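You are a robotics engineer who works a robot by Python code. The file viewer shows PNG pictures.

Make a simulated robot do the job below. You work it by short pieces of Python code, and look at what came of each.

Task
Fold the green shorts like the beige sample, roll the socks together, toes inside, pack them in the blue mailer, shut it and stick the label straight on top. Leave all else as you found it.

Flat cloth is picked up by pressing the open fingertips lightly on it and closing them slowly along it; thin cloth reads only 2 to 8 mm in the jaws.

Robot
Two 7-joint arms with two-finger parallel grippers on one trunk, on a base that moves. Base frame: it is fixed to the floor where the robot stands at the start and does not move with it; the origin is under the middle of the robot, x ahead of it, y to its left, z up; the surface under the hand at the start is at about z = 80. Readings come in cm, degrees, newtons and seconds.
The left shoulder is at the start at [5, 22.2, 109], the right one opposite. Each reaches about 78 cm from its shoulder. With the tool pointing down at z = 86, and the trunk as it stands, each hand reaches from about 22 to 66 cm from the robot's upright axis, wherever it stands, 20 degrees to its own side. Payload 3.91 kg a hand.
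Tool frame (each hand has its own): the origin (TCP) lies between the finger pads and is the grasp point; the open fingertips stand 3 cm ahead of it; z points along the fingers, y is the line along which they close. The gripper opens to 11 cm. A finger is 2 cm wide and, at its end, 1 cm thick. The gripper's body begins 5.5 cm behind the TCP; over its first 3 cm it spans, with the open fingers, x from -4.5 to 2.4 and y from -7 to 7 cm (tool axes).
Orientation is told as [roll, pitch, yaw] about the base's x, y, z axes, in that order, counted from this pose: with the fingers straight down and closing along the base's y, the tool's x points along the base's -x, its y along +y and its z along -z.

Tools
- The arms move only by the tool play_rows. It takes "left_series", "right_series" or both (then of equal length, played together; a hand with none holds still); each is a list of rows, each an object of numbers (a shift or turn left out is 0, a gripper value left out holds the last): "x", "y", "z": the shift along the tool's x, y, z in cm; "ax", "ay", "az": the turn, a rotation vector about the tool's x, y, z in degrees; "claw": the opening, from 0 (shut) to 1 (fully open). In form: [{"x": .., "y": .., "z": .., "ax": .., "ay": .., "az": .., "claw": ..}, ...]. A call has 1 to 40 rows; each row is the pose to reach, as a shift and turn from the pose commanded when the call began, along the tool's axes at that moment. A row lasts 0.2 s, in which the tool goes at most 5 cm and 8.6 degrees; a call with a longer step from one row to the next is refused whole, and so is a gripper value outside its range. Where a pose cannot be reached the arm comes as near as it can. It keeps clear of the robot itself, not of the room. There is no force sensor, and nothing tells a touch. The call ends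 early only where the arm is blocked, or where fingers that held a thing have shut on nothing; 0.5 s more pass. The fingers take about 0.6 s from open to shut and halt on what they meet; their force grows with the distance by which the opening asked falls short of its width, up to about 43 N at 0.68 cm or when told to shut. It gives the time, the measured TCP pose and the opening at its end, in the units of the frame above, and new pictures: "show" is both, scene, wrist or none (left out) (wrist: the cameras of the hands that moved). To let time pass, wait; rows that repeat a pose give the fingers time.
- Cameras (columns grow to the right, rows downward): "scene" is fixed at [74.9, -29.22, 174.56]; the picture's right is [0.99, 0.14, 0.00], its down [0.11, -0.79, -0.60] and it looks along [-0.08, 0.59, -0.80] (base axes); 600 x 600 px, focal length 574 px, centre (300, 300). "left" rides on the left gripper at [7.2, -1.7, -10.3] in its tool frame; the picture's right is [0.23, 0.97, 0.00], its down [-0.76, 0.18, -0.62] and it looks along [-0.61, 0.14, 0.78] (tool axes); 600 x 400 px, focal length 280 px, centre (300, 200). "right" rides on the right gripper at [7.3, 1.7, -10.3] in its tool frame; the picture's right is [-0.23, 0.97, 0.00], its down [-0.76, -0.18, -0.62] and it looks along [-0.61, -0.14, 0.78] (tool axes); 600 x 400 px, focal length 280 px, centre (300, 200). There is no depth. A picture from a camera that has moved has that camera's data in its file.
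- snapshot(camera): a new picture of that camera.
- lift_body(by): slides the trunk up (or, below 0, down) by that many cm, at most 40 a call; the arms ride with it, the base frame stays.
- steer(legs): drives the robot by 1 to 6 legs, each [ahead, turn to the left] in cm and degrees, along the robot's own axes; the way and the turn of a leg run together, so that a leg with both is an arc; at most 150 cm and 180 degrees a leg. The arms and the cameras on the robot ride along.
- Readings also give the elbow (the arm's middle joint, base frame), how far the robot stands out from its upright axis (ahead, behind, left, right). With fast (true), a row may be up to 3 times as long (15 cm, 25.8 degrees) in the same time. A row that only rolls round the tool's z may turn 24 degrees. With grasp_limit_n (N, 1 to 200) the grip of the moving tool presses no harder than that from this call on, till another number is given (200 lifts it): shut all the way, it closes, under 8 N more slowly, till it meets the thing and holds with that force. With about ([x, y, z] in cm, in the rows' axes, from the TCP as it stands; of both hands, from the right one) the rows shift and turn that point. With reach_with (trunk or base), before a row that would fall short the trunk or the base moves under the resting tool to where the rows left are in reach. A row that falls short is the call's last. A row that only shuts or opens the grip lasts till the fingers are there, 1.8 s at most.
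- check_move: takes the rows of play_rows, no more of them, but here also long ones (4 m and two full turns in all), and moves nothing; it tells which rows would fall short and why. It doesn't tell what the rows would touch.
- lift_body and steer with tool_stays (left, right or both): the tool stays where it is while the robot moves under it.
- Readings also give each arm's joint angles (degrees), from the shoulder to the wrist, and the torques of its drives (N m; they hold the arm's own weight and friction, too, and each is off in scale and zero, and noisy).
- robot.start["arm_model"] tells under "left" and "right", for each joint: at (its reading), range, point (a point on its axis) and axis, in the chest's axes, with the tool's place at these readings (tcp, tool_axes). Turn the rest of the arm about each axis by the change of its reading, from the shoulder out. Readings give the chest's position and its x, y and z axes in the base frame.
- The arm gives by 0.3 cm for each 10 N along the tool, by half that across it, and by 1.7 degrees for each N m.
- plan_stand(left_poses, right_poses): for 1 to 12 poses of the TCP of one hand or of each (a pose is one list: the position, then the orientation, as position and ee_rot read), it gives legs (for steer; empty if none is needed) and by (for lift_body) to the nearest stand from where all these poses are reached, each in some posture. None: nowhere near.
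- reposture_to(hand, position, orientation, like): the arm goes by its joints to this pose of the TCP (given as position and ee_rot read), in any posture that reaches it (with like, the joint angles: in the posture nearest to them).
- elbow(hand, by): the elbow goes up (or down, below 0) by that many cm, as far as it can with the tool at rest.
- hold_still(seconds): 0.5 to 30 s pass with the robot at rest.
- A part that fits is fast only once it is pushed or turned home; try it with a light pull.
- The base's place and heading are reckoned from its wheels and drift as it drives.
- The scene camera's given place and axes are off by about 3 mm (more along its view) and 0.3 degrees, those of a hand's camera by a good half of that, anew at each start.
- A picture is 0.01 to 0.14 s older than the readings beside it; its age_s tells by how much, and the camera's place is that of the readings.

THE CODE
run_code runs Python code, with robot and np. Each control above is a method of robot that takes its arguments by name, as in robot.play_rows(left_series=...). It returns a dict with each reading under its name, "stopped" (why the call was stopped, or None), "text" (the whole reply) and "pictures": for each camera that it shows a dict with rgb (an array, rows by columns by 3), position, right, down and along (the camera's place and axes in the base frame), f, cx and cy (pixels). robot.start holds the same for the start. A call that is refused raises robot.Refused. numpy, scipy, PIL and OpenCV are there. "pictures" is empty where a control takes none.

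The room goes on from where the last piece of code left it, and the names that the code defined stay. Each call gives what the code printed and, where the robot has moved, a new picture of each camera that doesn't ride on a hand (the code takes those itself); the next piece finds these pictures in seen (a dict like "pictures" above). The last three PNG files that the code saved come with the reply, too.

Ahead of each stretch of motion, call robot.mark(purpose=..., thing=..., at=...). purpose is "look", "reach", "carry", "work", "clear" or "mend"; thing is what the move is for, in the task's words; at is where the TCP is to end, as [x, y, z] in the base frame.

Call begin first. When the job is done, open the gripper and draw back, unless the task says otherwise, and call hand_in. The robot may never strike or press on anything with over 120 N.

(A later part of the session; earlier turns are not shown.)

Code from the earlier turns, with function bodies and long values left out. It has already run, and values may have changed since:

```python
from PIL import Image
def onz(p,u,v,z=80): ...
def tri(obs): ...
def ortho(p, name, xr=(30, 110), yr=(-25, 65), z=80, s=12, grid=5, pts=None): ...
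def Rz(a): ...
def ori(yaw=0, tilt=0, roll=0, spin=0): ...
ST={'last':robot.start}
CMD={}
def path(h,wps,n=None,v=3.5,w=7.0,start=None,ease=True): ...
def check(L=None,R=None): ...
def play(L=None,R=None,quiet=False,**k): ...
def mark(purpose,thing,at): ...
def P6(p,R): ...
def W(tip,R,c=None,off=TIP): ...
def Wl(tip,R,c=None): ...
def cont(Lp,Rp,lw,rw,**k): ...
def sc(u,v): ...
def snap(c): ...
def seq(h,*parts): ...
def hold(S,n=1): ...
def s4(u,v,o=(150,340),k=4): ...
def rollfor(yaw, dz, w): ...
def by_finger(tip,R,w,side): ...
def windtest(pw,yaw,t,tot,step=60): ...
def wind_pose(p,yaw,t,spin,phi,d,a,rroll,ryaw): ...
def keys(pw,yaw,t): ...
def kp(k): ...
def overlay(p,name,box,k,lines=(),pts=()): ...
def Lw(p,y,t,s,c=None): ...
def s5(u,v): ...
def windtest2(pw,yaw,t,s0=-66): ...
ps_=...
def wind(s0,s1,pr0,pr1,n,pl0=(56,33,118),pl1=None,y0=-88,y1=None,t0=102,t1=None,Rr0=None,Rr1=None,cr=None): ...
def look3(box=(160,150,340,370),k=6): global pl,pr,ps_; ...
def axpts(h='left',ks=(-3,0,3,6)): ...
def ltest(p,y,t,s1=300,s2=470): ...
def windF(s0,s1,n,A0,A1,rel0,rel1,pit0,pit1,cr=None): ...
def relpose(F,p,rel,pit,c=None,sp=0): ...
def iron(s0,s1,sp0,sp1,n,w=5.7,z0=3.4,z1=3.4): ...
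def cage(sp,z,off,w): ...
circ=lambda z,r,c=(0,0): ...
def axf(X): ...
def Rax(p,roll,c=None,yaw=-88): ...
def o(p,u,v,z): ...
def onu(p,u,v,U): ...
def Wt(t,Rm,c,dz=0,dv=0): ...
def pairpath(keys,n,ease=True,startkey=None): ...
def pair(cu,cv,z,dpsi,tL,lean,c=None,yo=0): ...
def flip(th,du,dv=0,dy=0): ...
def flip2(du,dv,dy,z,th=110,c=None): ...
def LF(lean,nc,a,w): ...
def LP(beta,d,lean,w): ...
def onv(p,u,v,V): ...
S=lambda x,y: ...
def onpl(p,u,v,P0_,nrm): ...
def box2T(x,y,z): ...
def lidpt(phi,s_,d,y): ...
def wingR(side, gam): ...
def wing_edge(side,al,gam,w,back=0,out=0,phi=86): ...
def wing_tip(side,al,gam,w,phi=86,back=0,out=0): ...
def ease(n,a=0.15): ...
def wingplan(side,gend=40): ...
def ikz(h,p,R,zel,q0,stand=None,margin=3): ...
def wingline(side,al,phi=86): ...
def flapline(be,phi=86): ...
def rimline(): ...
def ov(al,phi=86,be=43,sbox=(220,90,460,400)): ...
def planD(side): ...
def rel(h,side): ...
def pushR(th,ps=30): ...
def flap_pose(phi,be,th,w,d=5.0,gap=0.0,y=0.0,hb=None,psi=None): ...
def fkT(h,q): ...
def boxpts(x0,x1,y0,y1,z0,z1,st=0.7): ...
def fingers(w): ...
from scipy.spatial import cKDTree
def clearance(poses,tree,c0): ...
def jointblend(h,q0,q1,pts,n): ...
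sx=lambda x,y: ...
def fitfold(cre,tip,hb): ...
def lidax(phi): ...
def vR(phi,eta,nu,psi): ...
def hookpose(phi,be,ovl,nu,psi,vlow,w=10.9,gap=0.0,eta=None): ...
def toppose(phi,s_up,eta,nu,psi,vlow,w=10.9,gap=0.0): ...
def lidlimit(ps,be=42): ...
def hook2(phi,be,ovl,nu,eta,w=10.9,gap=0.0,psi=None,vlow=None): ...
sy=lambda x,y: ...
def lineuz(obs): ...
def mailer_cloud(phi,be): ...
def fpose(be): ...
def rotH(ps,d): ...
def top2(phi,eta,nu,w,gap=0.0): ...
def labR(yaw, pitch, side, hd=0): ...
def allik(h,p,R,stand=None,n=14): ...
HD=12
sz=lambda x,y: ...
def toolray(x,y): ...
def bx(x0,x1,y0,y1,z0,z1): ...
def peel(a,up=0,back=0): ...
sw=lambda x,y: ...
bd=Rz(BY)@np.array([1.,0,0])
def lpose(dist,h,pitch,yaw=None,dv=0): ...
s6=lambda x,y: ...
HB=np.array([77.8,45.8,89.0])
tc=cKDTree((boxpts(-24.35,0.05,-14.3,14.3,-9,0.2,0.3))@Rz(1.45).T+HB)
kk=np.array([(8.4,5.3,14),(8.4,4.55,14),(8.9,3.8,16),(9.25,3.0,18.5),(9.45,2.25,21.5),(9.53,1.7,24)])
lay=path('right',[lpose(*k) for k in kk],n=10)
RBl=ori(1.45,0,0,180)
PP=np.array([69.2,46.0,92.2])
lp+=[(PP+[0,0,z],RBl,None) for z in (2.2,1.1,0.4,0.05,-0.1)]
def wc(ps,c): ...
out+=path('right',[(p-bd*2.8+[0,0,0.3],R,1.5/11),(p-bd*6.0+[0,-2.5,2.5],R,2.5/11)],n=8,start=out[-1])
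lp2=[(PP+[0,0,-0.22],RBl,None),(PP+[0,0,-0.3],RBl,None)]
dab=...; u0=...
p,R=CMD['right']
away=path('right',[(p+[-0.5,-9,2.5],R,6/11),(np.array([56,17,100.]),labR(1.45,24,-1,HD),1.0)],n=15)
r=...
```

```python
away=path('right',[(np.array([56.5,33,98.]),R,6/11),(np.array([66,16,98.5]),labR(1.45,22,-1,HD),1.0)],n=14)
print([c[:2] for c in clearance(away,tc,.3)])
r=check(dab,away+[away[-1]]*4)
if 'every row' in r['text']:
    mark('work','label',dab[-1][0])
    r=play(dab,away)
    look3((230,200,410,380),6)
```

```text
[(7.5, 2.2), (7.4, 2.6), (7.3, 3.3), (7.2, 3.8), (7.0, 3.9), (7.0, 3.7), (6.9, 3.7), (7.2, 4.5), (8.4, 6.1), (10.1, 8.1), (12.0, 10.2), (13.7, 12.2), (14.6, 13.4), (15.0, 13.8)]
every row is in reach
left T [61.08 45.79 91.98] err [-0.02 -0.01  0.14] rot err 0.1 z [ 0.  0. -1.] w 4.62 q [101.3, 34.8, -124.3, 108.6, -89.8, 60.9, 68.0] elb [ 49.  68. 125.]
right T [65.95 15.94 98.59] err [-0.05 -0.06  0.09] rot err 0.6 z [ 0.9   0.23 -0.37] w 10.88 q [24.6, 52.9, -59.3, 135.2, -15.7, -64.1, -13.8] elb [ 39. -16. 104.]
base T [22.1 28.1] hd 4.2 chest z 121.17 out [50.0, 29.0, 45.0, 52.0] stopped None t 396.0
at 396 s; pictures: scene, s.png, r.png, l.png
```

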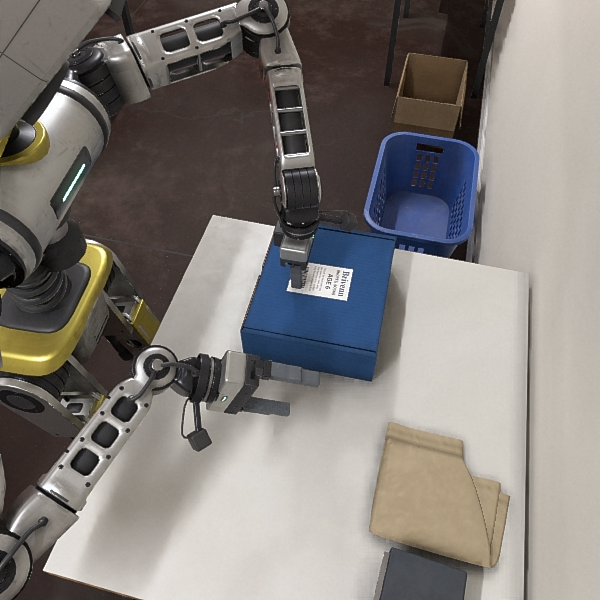

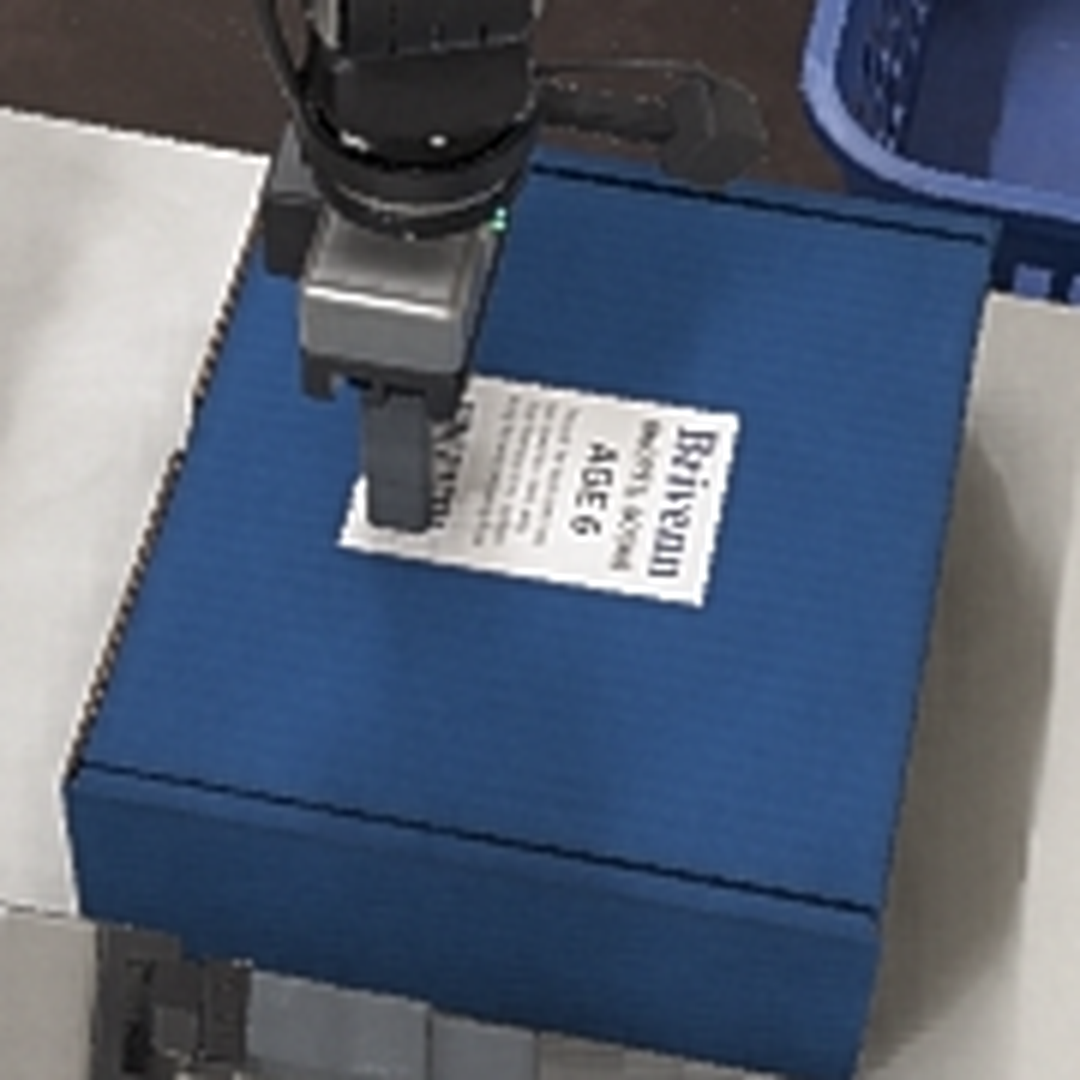

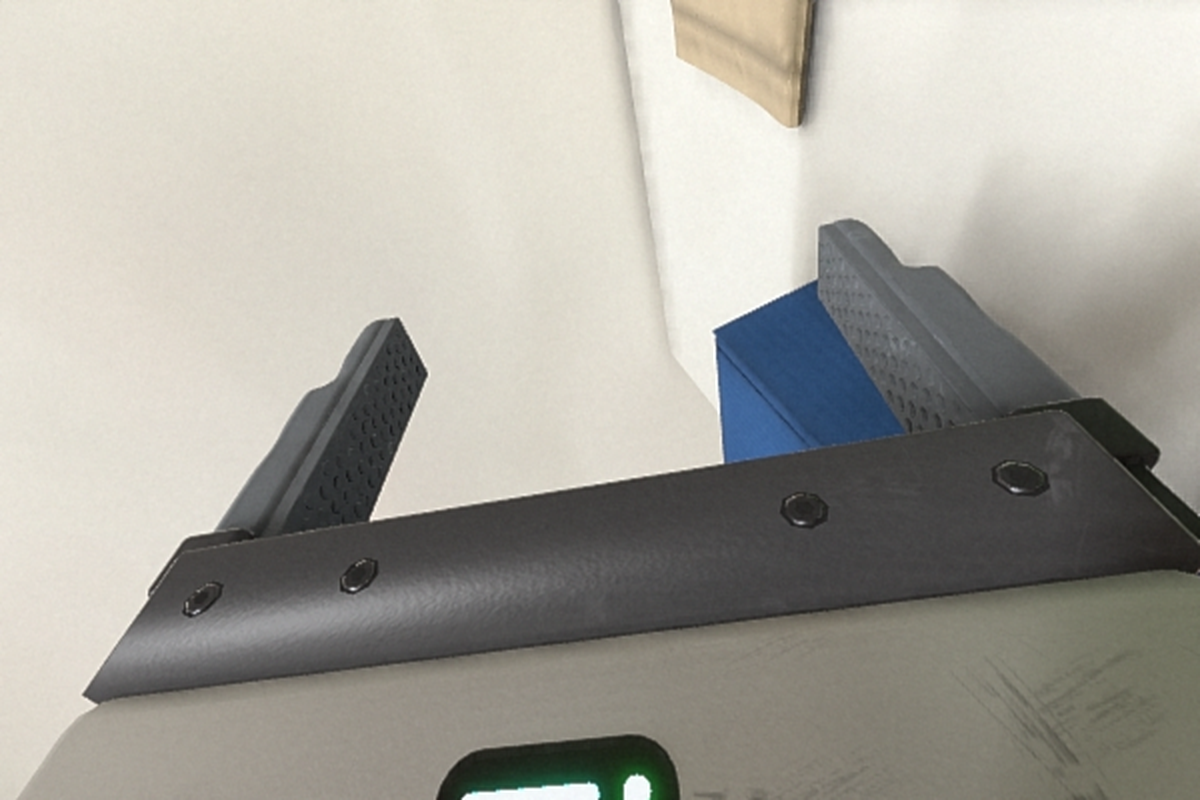

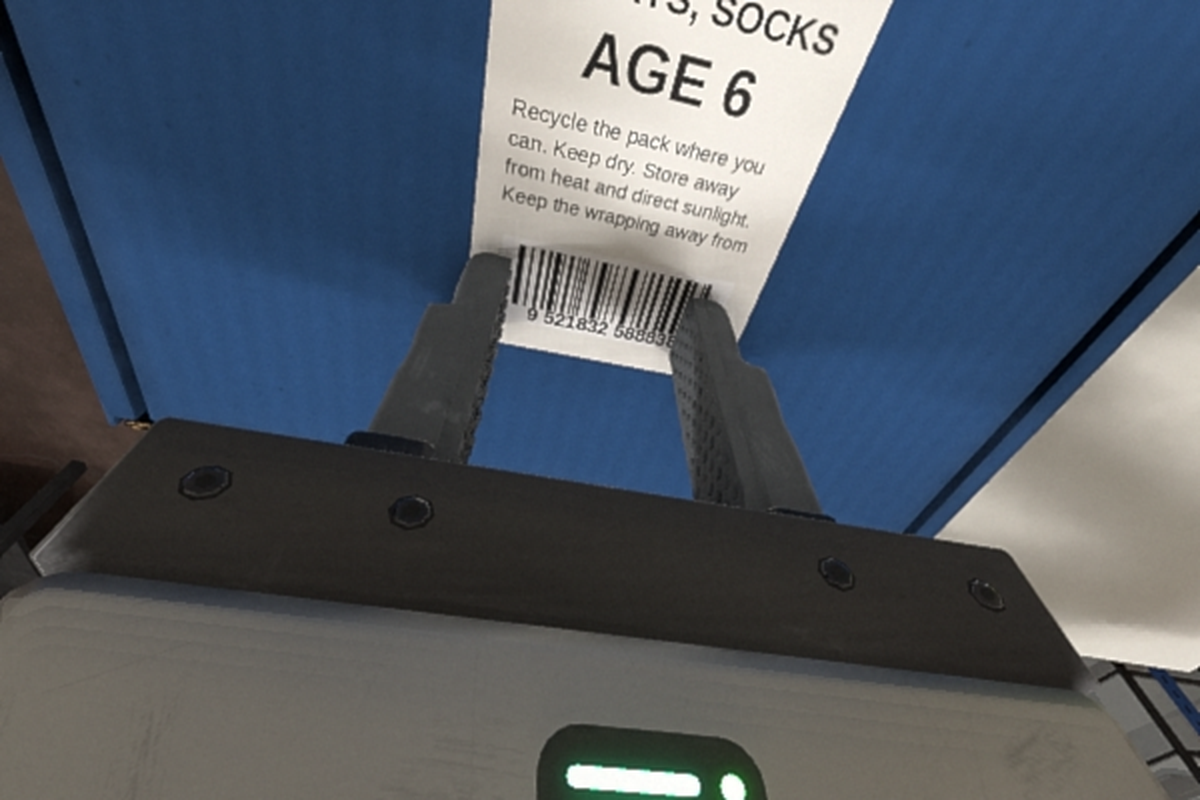

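```python
p,R=CMD['left']
fin=path('left',[(p+[0,0,3.0],R,4.5/11),(np.array([63,56,101.]),R,8/11),(np.array([66,68,104.]),R,1.0)],n=13)
r=check(fin,None)
if 'every row' in r['text']:
    mark('clear','mailer',fin[-1][0])
    r=play(fin,None)
    look3((230,200,410,390),6)
    ortho(ps_,'o.png',(50,82),(28,64),89.15,28,False) if 0 else None
```

```text
every row is in reach
left T [ 65.97  67.99 104.  ] err [-0.03 -0.01 -0.  ] rot err 0.2 z [-0. -0. -1.] w 10.9 q [115.9, 59.8, -122.7, 90.0, -77.0, 80.3, 22.4] elb [ 39.  76. 127.]
right T [65.98 15.96 98.59] err [-0.02 -0.04  0.09] rot err 0.6 z [ 0.9   0.23 -0.37] w 10.88 q [24.5, 52.8, -59.3, 135.2, -15.8, -64.0, -13.8] elb [ 39. -16. 104.]
base T [22.1 28.1] hd 4.2 chest z 121.21 out [57.0, 29.0, 54.0, 52.0] stopped None t 399.1
at 399 s; pictures: scene, s.png, r.png, l.png
```

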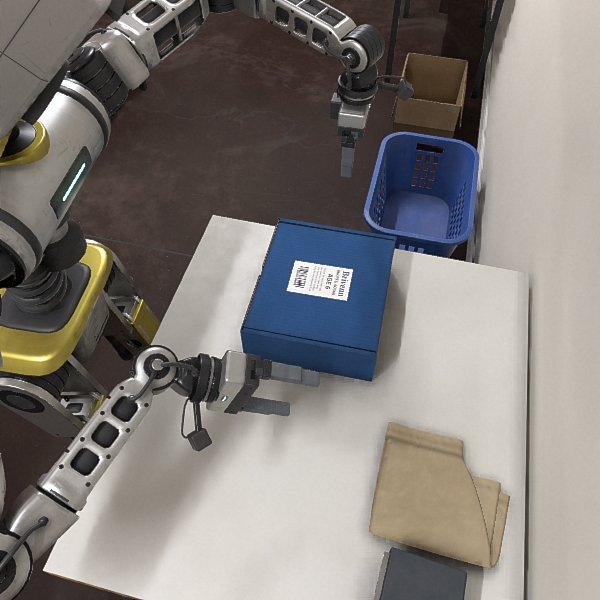

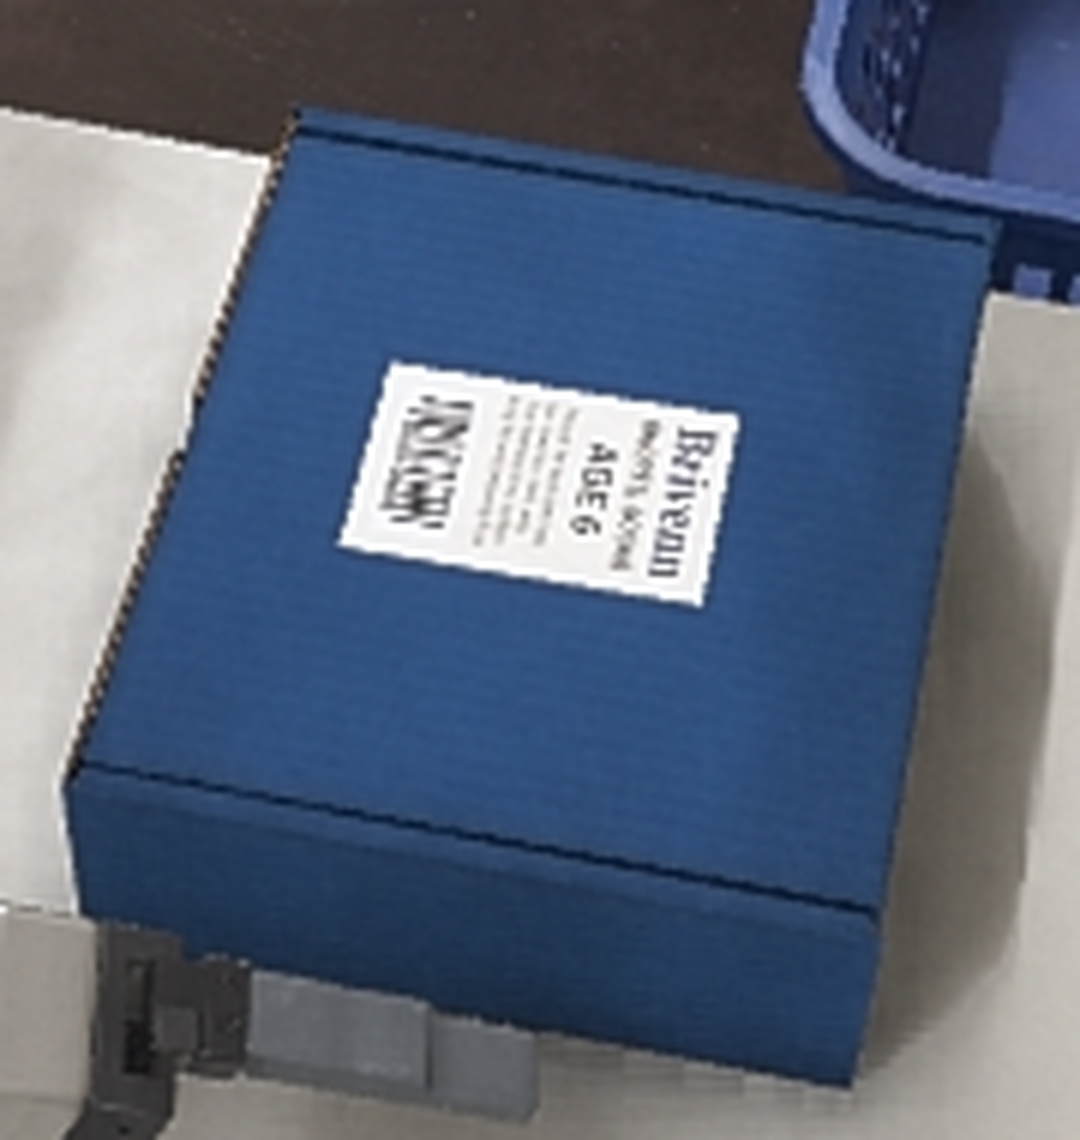

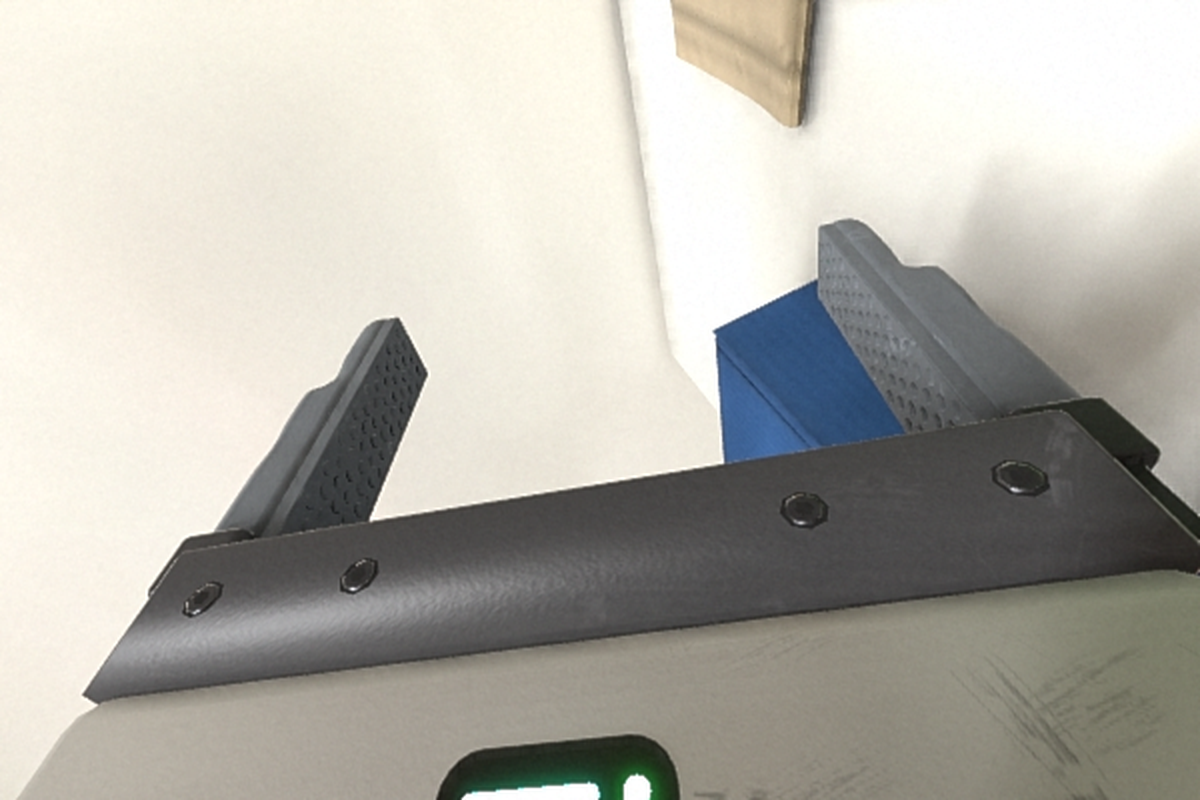

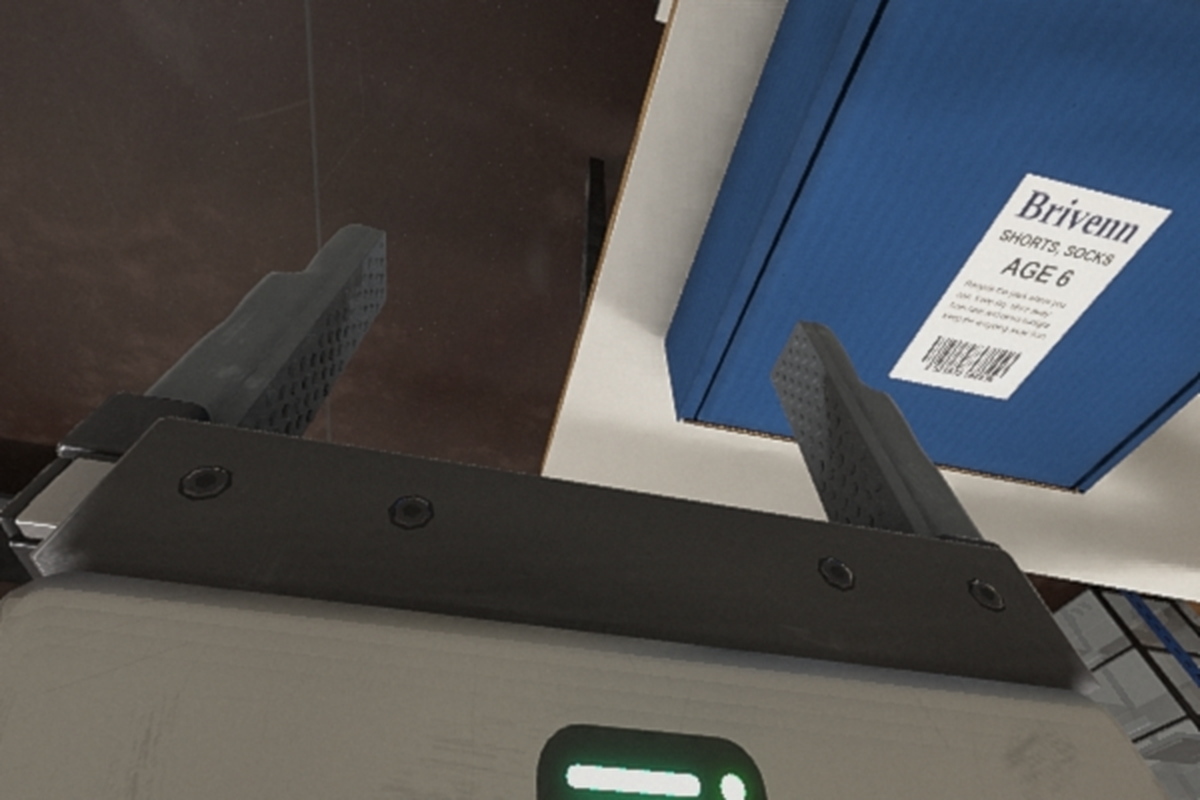

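```python
ST['last']=robot.hold_still(seconds=3)
ps_=snap('scene');pl=snap('left')
cs=[tri([(ps_,*s6(*a)),(pl,b[0]/2,b[1]/2)]) for a,b in (((391,360),(890,377)),((741,414),(1028,173)),((702,607),(1172,210)),((337,545),(1007,399)))]
C_=np.array([c[0] for c in cs]);print(np.round(C_,2),[c[1] for c in cs],C_.mean(0))
ang=lambda d:np.degrees(np.arctan2(d[1],d[0]))
print('label long sides',ang(C_[1]-C_[0]),ang(C_[2]-C_[3]),'box',ang(onz(ps_,*s6(878,915),89.1)-onz(ps_,*s6(78,765),89.1)),ang(onz(ps_,*s6(985,241),89.1)-onz(ps_,*s6(300,130),89.1)))
a=robot.start['pictures']['scene']['rgb'];b=ps_['rgb']
Image.fromarray(np.hstack([a,b])).save('cmp.png')
```

```text
[[59.2  49.51 88.95]
 [70.65 49.97 89.05]
 [70.89 42.21 88.79]
 [59.38 41.83 88.74]] [[0.1, 0.1], [0.02, 0.02], [0.04, 0.04], [0.08, 0.08]] [65.02915811 45.88140475 88.88408347]
label long sides 2.2995557980570296 1.8693099387276557 box 1.350543487358373 1.2774245990514201
at 402 s; pictures: scene, cmp.png
```

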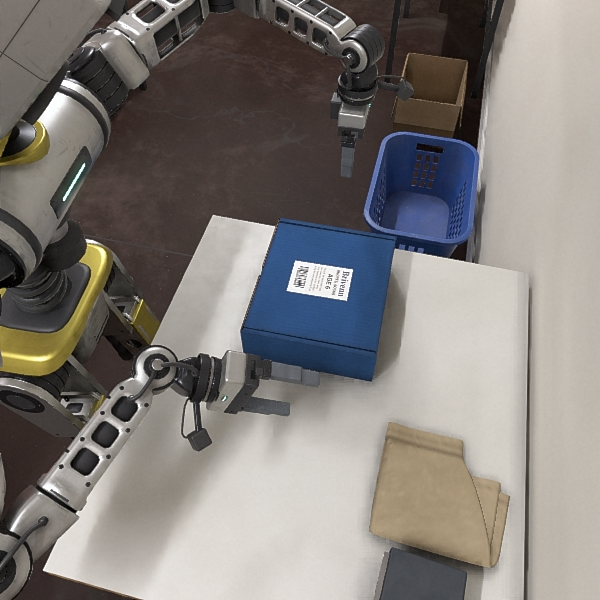

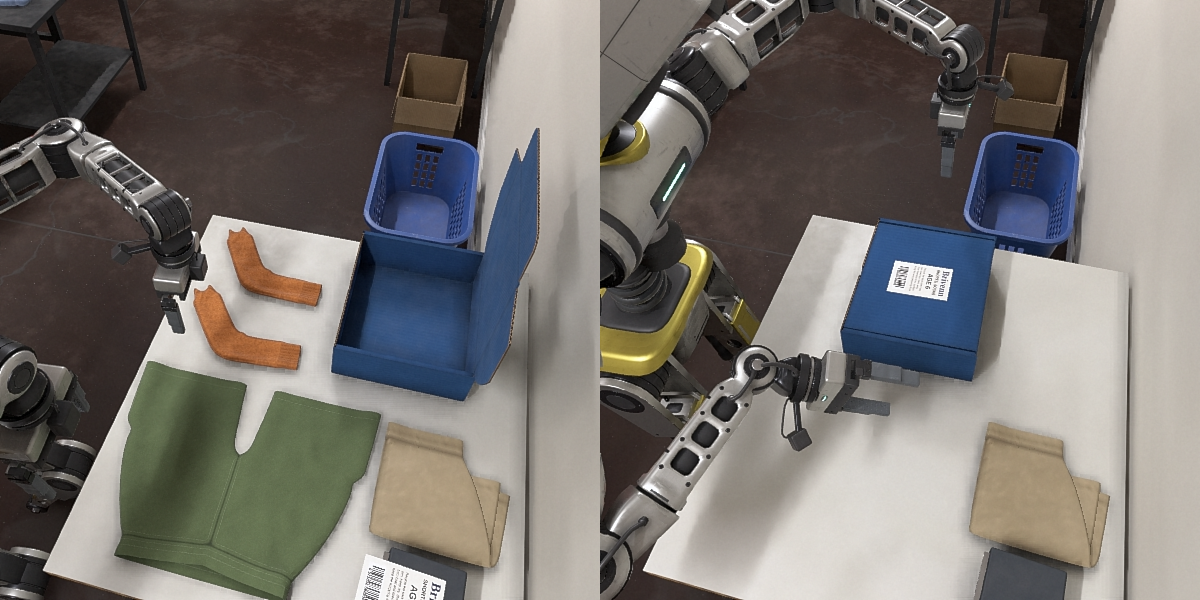

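Request:
hand_in()

```text
Handed in.
```

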